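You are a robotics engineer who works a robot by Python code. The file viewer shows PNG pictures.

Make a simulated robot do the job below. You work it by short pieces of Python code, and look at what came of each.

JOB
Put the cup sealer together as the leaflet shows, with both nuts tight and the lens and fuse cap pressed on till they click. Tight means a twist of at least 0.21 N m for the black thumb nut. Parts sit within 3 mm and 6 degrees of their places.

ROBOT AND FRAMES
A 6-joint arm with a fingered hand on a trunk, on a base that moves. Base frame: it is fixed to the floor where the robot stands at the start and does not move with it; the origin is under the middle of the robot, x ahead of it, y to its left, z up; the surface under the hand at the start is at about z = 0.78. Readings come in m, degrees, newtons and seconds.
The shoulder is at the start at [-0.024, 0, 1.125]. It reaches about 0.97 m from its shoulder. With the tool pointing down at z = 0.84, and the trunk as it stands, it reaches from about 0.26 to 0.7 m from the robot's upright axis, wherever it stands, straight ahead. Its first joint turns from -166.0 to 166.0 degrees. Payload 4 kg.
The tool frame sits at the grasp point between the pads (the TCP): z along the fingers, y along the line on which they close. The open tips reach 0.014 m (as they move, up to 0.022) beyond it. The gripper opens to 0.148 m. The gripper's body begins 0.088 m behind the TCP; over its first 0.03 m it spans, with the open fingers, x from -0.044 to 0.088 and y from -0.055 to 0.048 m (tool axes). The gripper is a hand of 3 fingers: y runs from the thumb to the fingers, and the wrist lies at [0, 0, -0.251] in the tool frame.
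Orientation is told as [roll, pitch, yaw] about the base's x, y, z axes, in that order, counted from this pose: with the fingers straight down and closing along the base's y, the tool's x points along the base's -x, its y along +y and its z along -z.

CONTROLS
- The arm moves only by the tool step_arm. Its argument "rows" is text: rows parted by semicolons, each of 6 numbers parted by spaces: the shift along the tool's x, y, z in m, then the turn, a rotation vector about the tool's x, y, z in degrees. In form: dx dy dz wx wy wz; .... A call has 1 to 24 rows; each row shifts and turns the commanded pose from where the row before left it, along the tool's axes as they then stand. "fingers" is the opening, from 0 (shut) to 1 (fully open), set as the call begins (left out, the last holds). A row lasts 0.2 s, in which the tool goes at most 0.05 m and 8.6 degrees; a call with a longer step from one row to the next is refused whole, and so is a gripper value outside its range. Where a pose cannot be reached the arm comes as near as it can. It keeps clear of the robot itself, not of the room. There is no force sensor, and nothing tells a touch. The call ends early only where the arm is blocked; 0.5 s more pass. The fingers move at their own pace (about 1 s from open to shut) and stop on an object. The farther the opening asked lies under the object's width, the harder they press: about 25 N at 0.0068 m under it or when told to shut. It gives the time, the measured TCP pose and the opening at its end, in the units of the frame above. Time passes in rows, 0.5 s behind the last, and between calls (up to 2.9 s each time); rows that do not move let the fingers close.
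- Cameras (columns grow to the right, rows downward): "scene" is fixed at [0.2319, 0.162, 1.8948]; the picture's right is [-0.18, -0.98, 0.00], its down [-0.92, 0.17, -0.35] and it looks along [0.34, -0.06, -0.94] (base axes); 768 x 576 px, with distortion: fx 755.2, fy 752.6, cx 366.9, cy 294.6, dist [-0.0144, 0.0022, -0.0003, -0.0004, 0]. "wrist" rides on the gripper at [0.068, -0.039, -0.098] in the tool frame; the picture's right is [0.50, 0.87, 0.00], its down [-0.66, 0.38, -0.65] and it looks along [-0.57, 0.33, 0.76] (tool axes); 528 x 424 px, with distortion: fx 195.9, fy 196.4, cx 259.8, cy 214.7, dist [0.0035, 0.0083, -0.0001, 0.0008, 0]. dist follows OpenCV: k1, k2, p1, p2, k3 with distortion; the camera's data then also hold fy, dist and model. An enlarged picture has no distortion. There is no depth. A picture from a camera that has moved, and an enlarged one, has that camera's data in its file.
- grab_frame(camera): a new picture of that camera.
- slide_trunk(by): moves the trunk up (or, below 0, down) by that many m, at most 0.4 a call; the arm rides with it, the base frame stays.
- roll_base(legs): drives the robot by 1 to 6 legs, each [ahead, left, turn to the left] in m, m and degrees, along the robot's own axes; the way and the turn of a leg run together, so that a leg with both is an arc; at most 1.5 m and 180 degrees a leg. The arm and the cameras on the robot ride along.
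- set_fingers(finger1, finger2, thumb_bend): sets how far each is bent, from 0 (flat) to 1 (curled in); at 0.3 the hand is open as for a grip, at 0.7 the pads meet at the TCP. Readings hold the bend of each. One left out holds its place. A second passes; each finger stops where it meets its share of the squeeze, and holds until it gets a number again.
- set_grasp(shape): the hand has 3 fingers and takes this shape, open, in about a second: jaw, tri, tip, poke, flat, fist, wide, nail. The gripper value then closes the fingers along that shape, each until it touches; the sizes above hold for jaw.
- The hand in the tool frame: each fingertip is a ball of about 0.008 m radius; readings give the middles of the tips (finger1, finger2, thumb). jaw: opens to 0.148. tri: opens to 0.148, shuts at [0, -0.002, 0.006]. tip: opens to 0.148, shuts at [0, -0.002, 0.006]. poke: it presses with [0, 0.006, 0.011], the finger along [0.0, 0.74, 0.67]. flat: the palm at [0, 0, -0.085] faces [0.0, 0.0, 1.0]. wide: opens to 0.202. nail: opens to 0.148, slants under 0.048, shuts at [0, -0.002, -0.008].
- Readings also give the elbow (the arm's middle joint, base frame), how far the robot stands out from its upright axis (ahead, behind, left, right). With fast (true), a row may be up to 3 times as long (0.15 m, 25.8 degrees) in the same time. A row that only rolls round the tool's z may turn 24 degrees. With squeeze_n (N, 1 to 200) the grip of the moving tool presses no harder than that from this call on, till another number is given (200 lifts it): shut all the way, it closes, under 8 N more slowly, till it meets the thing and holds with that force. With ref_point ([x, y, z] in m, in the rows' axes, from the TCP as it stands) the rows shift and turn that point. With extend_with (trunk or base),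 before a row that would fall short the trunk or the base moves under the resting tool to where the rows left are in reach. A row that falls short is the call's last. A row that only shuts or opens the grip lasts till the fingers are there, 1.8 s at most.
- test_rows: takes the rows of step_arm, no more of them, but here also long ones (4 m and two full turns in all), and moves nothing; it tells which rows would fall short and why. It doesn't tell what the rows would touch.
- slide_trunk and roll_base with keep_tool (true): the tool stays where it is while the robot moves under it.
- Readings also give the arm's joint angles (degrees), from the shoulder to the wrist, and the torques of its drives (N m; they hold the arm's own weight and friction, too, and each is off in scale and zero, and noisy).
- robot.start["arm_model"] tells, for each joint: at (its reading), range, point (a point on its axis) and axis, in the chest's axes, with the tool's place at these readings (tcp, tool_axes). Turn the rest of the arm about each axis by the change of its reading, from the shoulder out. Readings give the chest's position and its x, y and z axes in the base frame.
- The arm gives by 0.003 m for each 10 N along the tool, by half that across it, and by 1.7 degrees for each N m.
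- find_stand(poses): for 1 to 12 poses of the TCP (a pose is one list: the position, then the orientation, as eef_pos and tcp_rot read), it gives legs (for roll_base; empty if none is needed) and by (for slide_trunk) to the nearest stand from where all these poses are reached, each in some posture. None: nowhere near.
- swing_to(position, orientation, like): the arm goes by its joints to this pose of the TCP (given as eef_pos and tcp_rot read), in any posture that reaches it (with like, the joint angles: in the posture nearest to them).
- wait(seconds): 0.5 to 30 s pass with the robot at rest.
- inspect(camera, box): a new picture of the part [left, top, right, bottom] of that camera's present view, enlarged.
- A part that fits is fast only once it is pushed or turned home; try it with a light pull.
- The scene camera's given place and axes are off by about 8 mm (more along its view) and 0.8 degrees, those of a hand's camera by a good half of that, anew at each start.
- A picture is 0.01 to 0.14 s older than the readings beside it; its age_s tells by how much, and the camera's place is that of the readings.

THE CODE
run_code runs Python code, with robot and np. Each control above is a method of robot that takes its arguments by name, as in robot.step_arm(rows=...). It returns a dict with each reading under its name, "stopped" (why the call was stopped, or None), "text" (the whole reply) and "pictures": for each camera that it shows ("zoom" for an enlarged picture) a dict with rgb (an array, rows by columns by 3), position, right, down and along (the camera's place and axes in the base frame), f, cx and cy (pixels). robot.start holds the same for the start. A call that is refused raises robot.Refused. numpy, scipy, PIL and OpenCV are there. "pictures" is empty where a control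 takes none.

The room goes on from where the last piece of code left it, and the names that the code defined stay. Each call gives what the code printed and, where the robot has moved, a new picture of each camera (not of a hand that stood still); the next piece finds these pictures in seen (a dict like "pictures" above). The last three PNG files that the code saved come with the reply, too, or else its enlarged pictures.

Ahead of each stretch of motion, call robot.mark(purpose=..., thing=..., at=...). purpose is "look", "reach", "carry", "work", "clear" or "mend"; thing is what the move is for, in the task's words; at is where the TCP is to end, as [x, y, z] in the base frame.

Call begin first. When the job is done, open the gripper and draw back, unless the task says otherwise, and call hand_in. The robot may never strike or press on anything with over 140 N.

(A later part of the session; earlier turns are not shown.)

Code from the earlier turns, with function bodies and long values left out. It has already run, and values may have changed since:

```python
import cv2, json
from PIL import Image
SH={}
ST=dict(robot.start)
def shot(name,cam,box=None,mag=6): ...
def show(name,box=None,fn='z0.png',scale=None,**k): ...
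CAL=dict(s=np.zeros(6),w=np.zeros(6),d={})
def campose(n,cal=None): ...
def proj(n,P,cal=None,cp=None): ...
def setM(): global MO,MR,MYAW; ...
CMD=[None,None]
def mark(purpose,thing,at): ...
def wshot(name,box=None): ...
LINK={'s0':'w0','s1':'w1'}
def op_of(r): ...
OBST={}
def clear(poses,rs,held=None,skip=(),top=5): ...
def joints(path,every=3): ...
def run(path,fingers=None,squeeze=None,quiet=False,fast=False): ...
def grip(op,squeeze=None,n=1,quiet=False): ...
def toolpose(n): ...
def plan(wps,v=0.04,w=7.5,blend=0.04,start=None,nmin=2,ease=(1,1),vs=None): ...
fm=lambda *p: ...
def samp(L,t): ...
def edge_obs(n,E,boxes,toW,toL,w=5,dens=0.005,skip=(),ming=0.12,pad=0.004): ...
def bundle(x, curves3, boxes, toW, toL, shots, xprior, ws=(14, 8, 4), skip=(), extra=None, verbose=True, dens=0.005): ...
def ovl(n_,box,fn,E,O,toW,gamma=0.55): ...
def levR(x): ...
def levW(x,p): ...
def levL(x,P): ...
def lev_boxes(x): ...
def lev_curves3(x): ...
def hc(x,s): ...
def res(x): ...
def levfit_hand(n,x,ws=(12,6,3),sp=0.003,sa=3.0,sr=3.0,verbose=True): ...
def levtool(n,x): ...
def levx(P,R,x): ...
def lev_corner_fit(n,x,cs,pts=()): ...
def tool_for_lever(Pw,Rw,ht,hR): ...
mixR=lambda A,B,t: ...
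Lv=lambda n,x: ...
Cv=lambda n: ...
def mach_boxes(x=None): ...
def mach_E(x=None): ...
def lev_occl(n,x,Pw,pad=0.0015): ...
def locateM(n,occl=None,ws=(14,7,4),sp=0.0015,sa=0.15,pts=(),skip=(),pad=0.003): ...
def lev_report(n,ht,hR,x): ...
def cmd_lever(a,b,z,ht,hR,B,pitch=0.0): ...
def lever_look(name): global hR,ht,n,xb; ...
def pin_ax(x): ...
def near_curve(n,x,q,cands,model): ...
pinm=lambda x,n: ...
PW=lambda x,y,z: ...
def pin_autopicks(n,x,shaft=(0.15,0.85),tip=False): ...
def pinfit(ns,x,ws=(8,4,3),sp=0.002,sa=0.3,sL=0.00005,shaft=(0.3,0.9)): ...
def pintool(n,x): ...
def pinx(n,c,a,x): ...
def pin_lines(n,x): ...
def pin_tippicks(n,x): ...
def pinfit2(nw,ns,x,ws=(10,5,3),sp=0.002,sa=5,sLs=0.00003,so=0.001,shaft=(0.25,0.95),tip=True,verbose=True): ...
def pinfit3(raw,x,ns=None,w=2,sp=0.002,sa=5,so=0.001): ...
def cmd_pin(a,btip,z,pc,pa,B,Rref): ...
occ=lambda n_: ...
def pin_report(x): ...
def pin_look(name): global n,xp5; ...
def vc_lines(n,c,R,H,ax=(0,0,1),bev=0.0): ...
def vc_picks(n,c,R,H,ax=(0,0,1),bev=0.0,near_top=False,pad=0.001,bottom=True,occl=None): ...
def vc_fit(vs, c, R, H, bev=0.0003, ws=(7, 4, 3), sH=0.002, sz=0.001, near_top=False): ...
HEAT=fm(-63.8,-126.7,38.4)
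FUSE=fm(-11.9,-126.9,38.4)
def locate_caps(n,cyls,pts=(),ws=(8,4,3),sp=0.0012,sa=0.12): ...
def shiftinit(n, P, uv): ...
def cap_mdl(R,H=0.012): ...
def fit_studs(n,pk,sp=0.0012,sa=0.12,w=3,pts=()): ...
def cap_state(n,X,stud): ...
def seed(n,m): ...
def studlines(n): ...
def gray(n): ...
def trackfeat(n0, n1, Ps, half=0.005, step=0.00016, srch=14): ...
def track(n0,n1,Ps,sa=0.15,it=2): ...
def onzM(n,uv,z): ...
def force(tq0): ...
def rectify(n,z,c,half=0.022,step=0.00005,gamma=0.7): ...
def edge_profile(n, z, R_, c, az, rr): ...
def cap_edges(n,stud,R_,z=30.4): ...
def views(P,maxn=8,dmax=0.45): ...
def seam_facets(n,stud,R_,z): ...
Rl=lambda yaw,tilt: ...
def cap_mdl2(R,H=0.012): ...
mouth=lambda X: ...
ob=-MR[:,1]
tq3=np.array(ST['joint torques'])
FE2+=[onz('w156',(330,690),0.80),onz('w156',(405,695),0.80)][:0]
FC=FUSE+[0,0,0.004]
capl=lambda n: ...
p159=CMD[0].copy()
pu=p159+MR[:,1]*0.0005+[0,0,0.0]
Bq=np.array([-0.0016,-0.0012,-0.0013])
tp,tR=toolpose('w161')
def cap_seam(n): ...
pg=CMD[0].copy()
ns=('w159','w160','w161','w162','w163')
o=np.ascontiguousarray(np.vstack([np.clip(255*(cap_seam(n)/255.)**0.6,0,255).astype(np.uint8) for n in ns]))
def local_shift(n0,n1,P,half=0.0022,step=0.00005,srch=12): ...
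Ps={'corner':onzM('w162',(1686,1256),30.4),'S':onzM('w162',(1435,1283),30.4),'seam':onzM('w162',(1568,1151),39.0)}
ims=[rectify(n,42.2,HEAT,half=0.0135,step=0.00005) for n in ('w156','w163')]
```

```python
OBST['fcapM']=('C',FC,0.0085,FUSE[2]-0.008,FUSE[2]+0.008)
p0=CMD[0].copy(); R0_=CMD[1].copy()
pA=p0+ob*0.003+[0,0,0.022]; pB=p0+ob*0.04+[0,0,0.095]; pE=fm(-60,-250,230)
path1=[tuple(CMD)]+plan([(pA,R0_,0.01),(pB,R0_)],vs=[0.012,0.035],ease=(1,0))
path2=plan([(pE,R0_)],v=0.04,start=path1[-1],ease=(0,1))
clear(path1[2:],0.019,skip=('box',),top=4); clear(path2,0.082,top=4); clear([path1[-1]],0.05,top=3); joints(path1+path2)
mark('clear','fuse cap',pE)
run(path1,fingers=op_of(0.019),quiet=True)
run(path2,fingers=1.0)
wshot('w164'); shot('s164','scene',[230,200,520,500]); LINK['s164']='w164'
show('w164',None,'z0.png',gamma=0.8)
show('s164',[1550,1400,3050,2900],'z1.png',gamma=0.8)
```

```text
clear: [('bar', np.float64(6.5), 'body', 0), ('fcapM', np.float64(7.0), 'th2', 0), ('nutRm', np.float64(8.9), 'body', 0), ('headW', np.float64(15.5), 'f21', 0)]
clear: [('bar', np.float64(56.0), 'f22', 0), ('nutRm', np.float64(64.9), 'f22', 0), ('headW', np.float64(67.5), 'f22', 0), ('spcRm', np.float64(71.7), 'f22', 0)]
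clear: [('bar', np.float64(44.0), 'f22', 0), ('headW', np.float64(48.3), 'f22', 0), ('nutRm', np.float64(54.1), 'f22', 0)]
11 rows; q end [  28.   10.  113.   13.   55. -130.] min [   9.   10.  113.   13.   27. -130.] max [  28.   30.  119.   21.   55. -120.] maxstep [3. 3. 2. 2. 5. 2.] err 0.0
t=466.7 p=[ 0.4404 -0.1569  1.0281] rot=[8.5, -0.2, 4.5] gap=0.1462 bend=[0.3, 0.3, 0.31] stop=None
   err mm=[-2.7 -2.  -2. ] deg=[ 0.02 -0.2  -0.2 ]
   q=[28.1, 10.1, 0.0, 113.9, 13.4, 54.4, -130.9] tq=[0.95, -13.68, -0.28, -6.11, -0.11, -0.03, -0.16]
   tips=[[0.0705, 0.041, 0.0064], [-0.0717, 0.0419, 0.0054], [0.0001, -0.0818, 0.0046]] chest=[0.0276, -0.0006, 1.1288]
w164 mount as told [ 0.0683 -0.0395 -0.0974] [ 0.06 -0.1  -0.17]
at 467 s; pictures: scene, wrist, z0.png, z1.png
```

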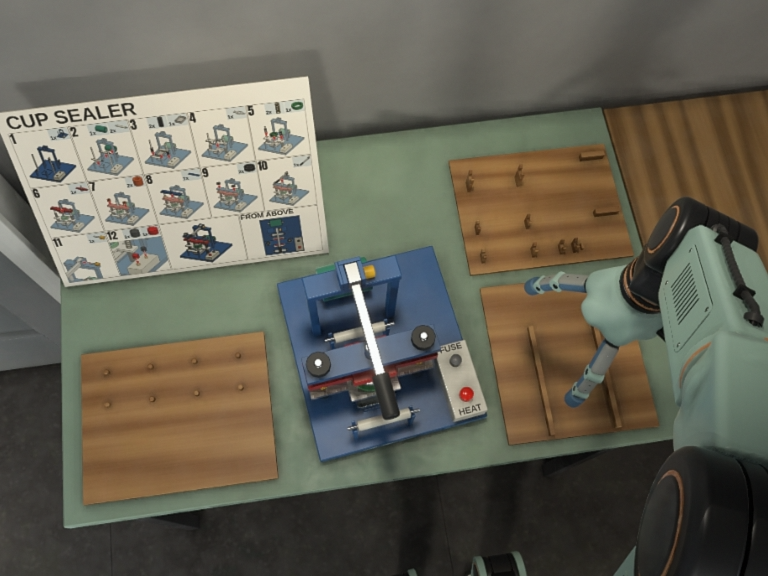

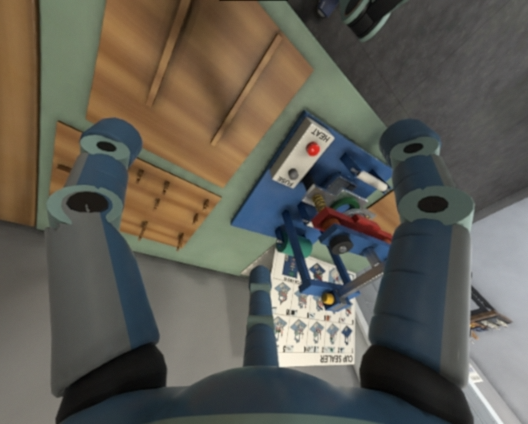

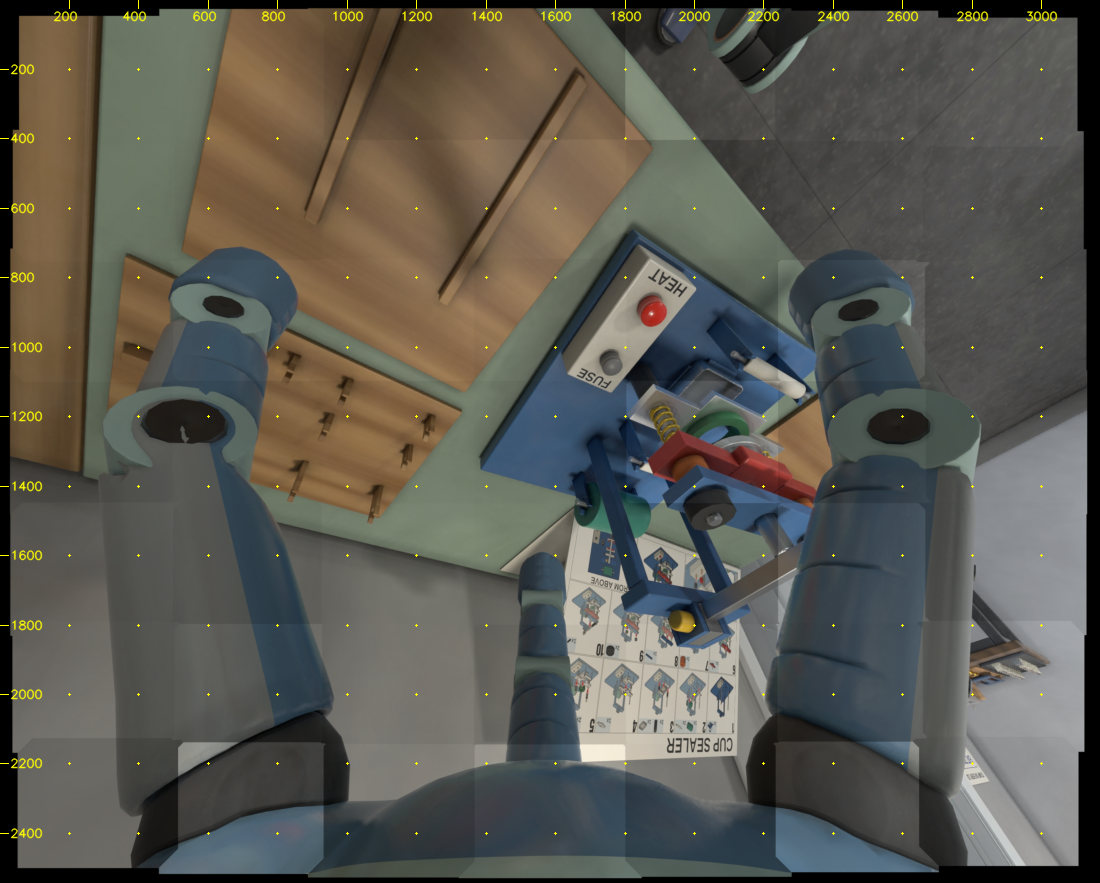

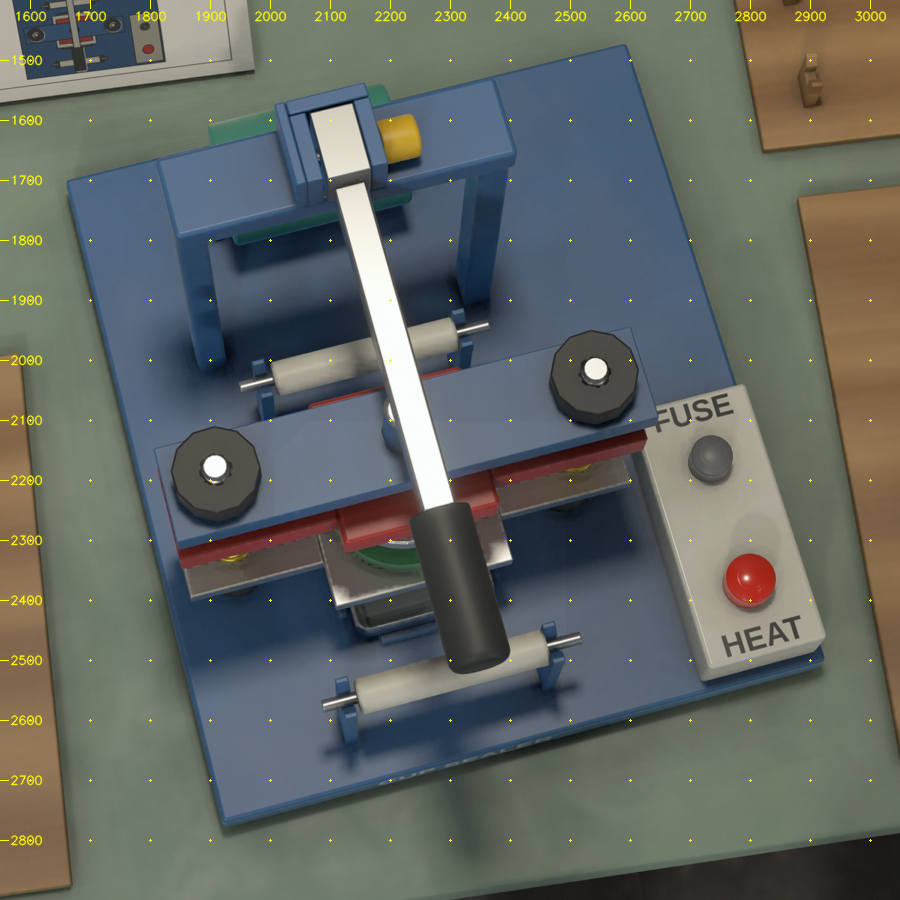

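```python
bx=[1550,1400,3050,2900]
print([n for n in SH if n.startswith('s1') and len(n)==4][-12:])
a=SH['s164']['img'][bx[1]:bx[3],bx[0]:bx[2]].astype(np.float32); b=SH['s136']['img'][bx[1]:bx[3],bx[0]:bx[2]].astype(np.float32)
def hp(x):
    g=np.log(x.mean(2)+8); return cv2.GaussianBlur(g,(0,0),1.5)-cv2.GaussianBlur(g,(0,0),6)
o=np.stack([hp(a),hp(b),hp(b)],-1); o=np.clip(128+o*500,0,255).astype(np.uint8)
Image.fromarray(cv2.resize(o,(1000,1000),interpolation=cv2.INTER_AREA)).save('z0.png')
# leaflet: final views
shot('s165','scene',[100,190,330,290]); 
show('s165',[620,1200,1960,1720],'z1.png',gamma=0.9)
im=show('w164',[1560,700,2400,1900],None,gamma=0.7,grid=False); Image.fromarray(im[::-1,::-1]).save('z2.png')
```

```text
['s128', 's129', 's130', 's131', 's132', 's133', 's134', 's135', 's136', 's148', 's156', 's164']
at 467 s; pictures: z0.png, z1.png, z2.png
```

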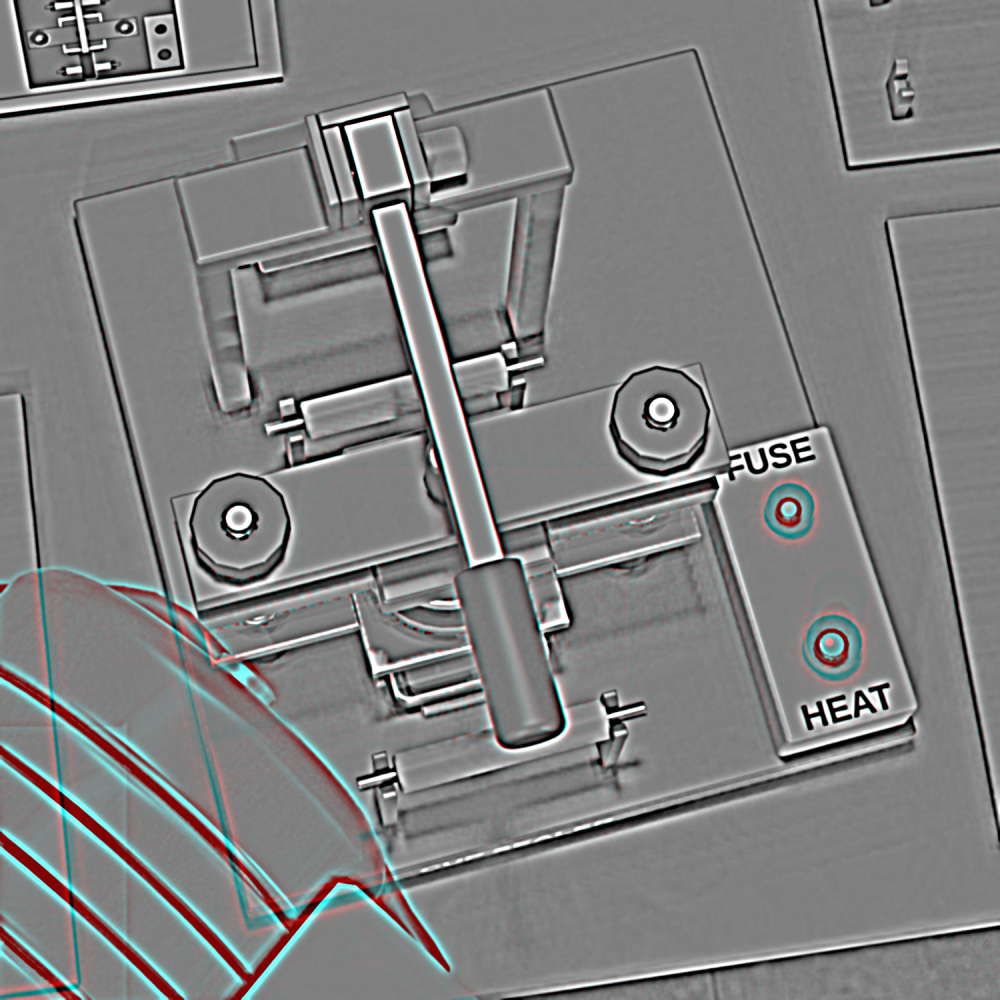

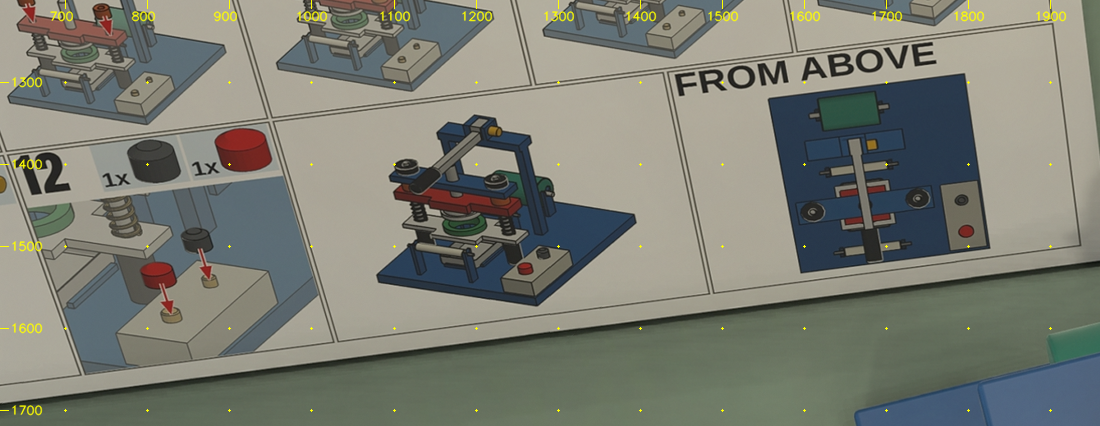

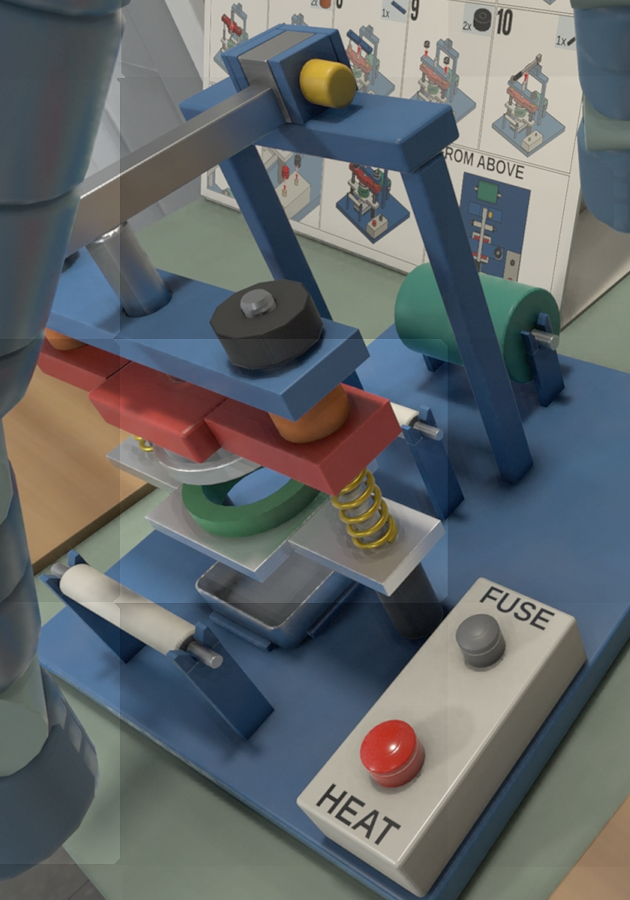

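Request:
hand_in()

```text
Handed in.
```

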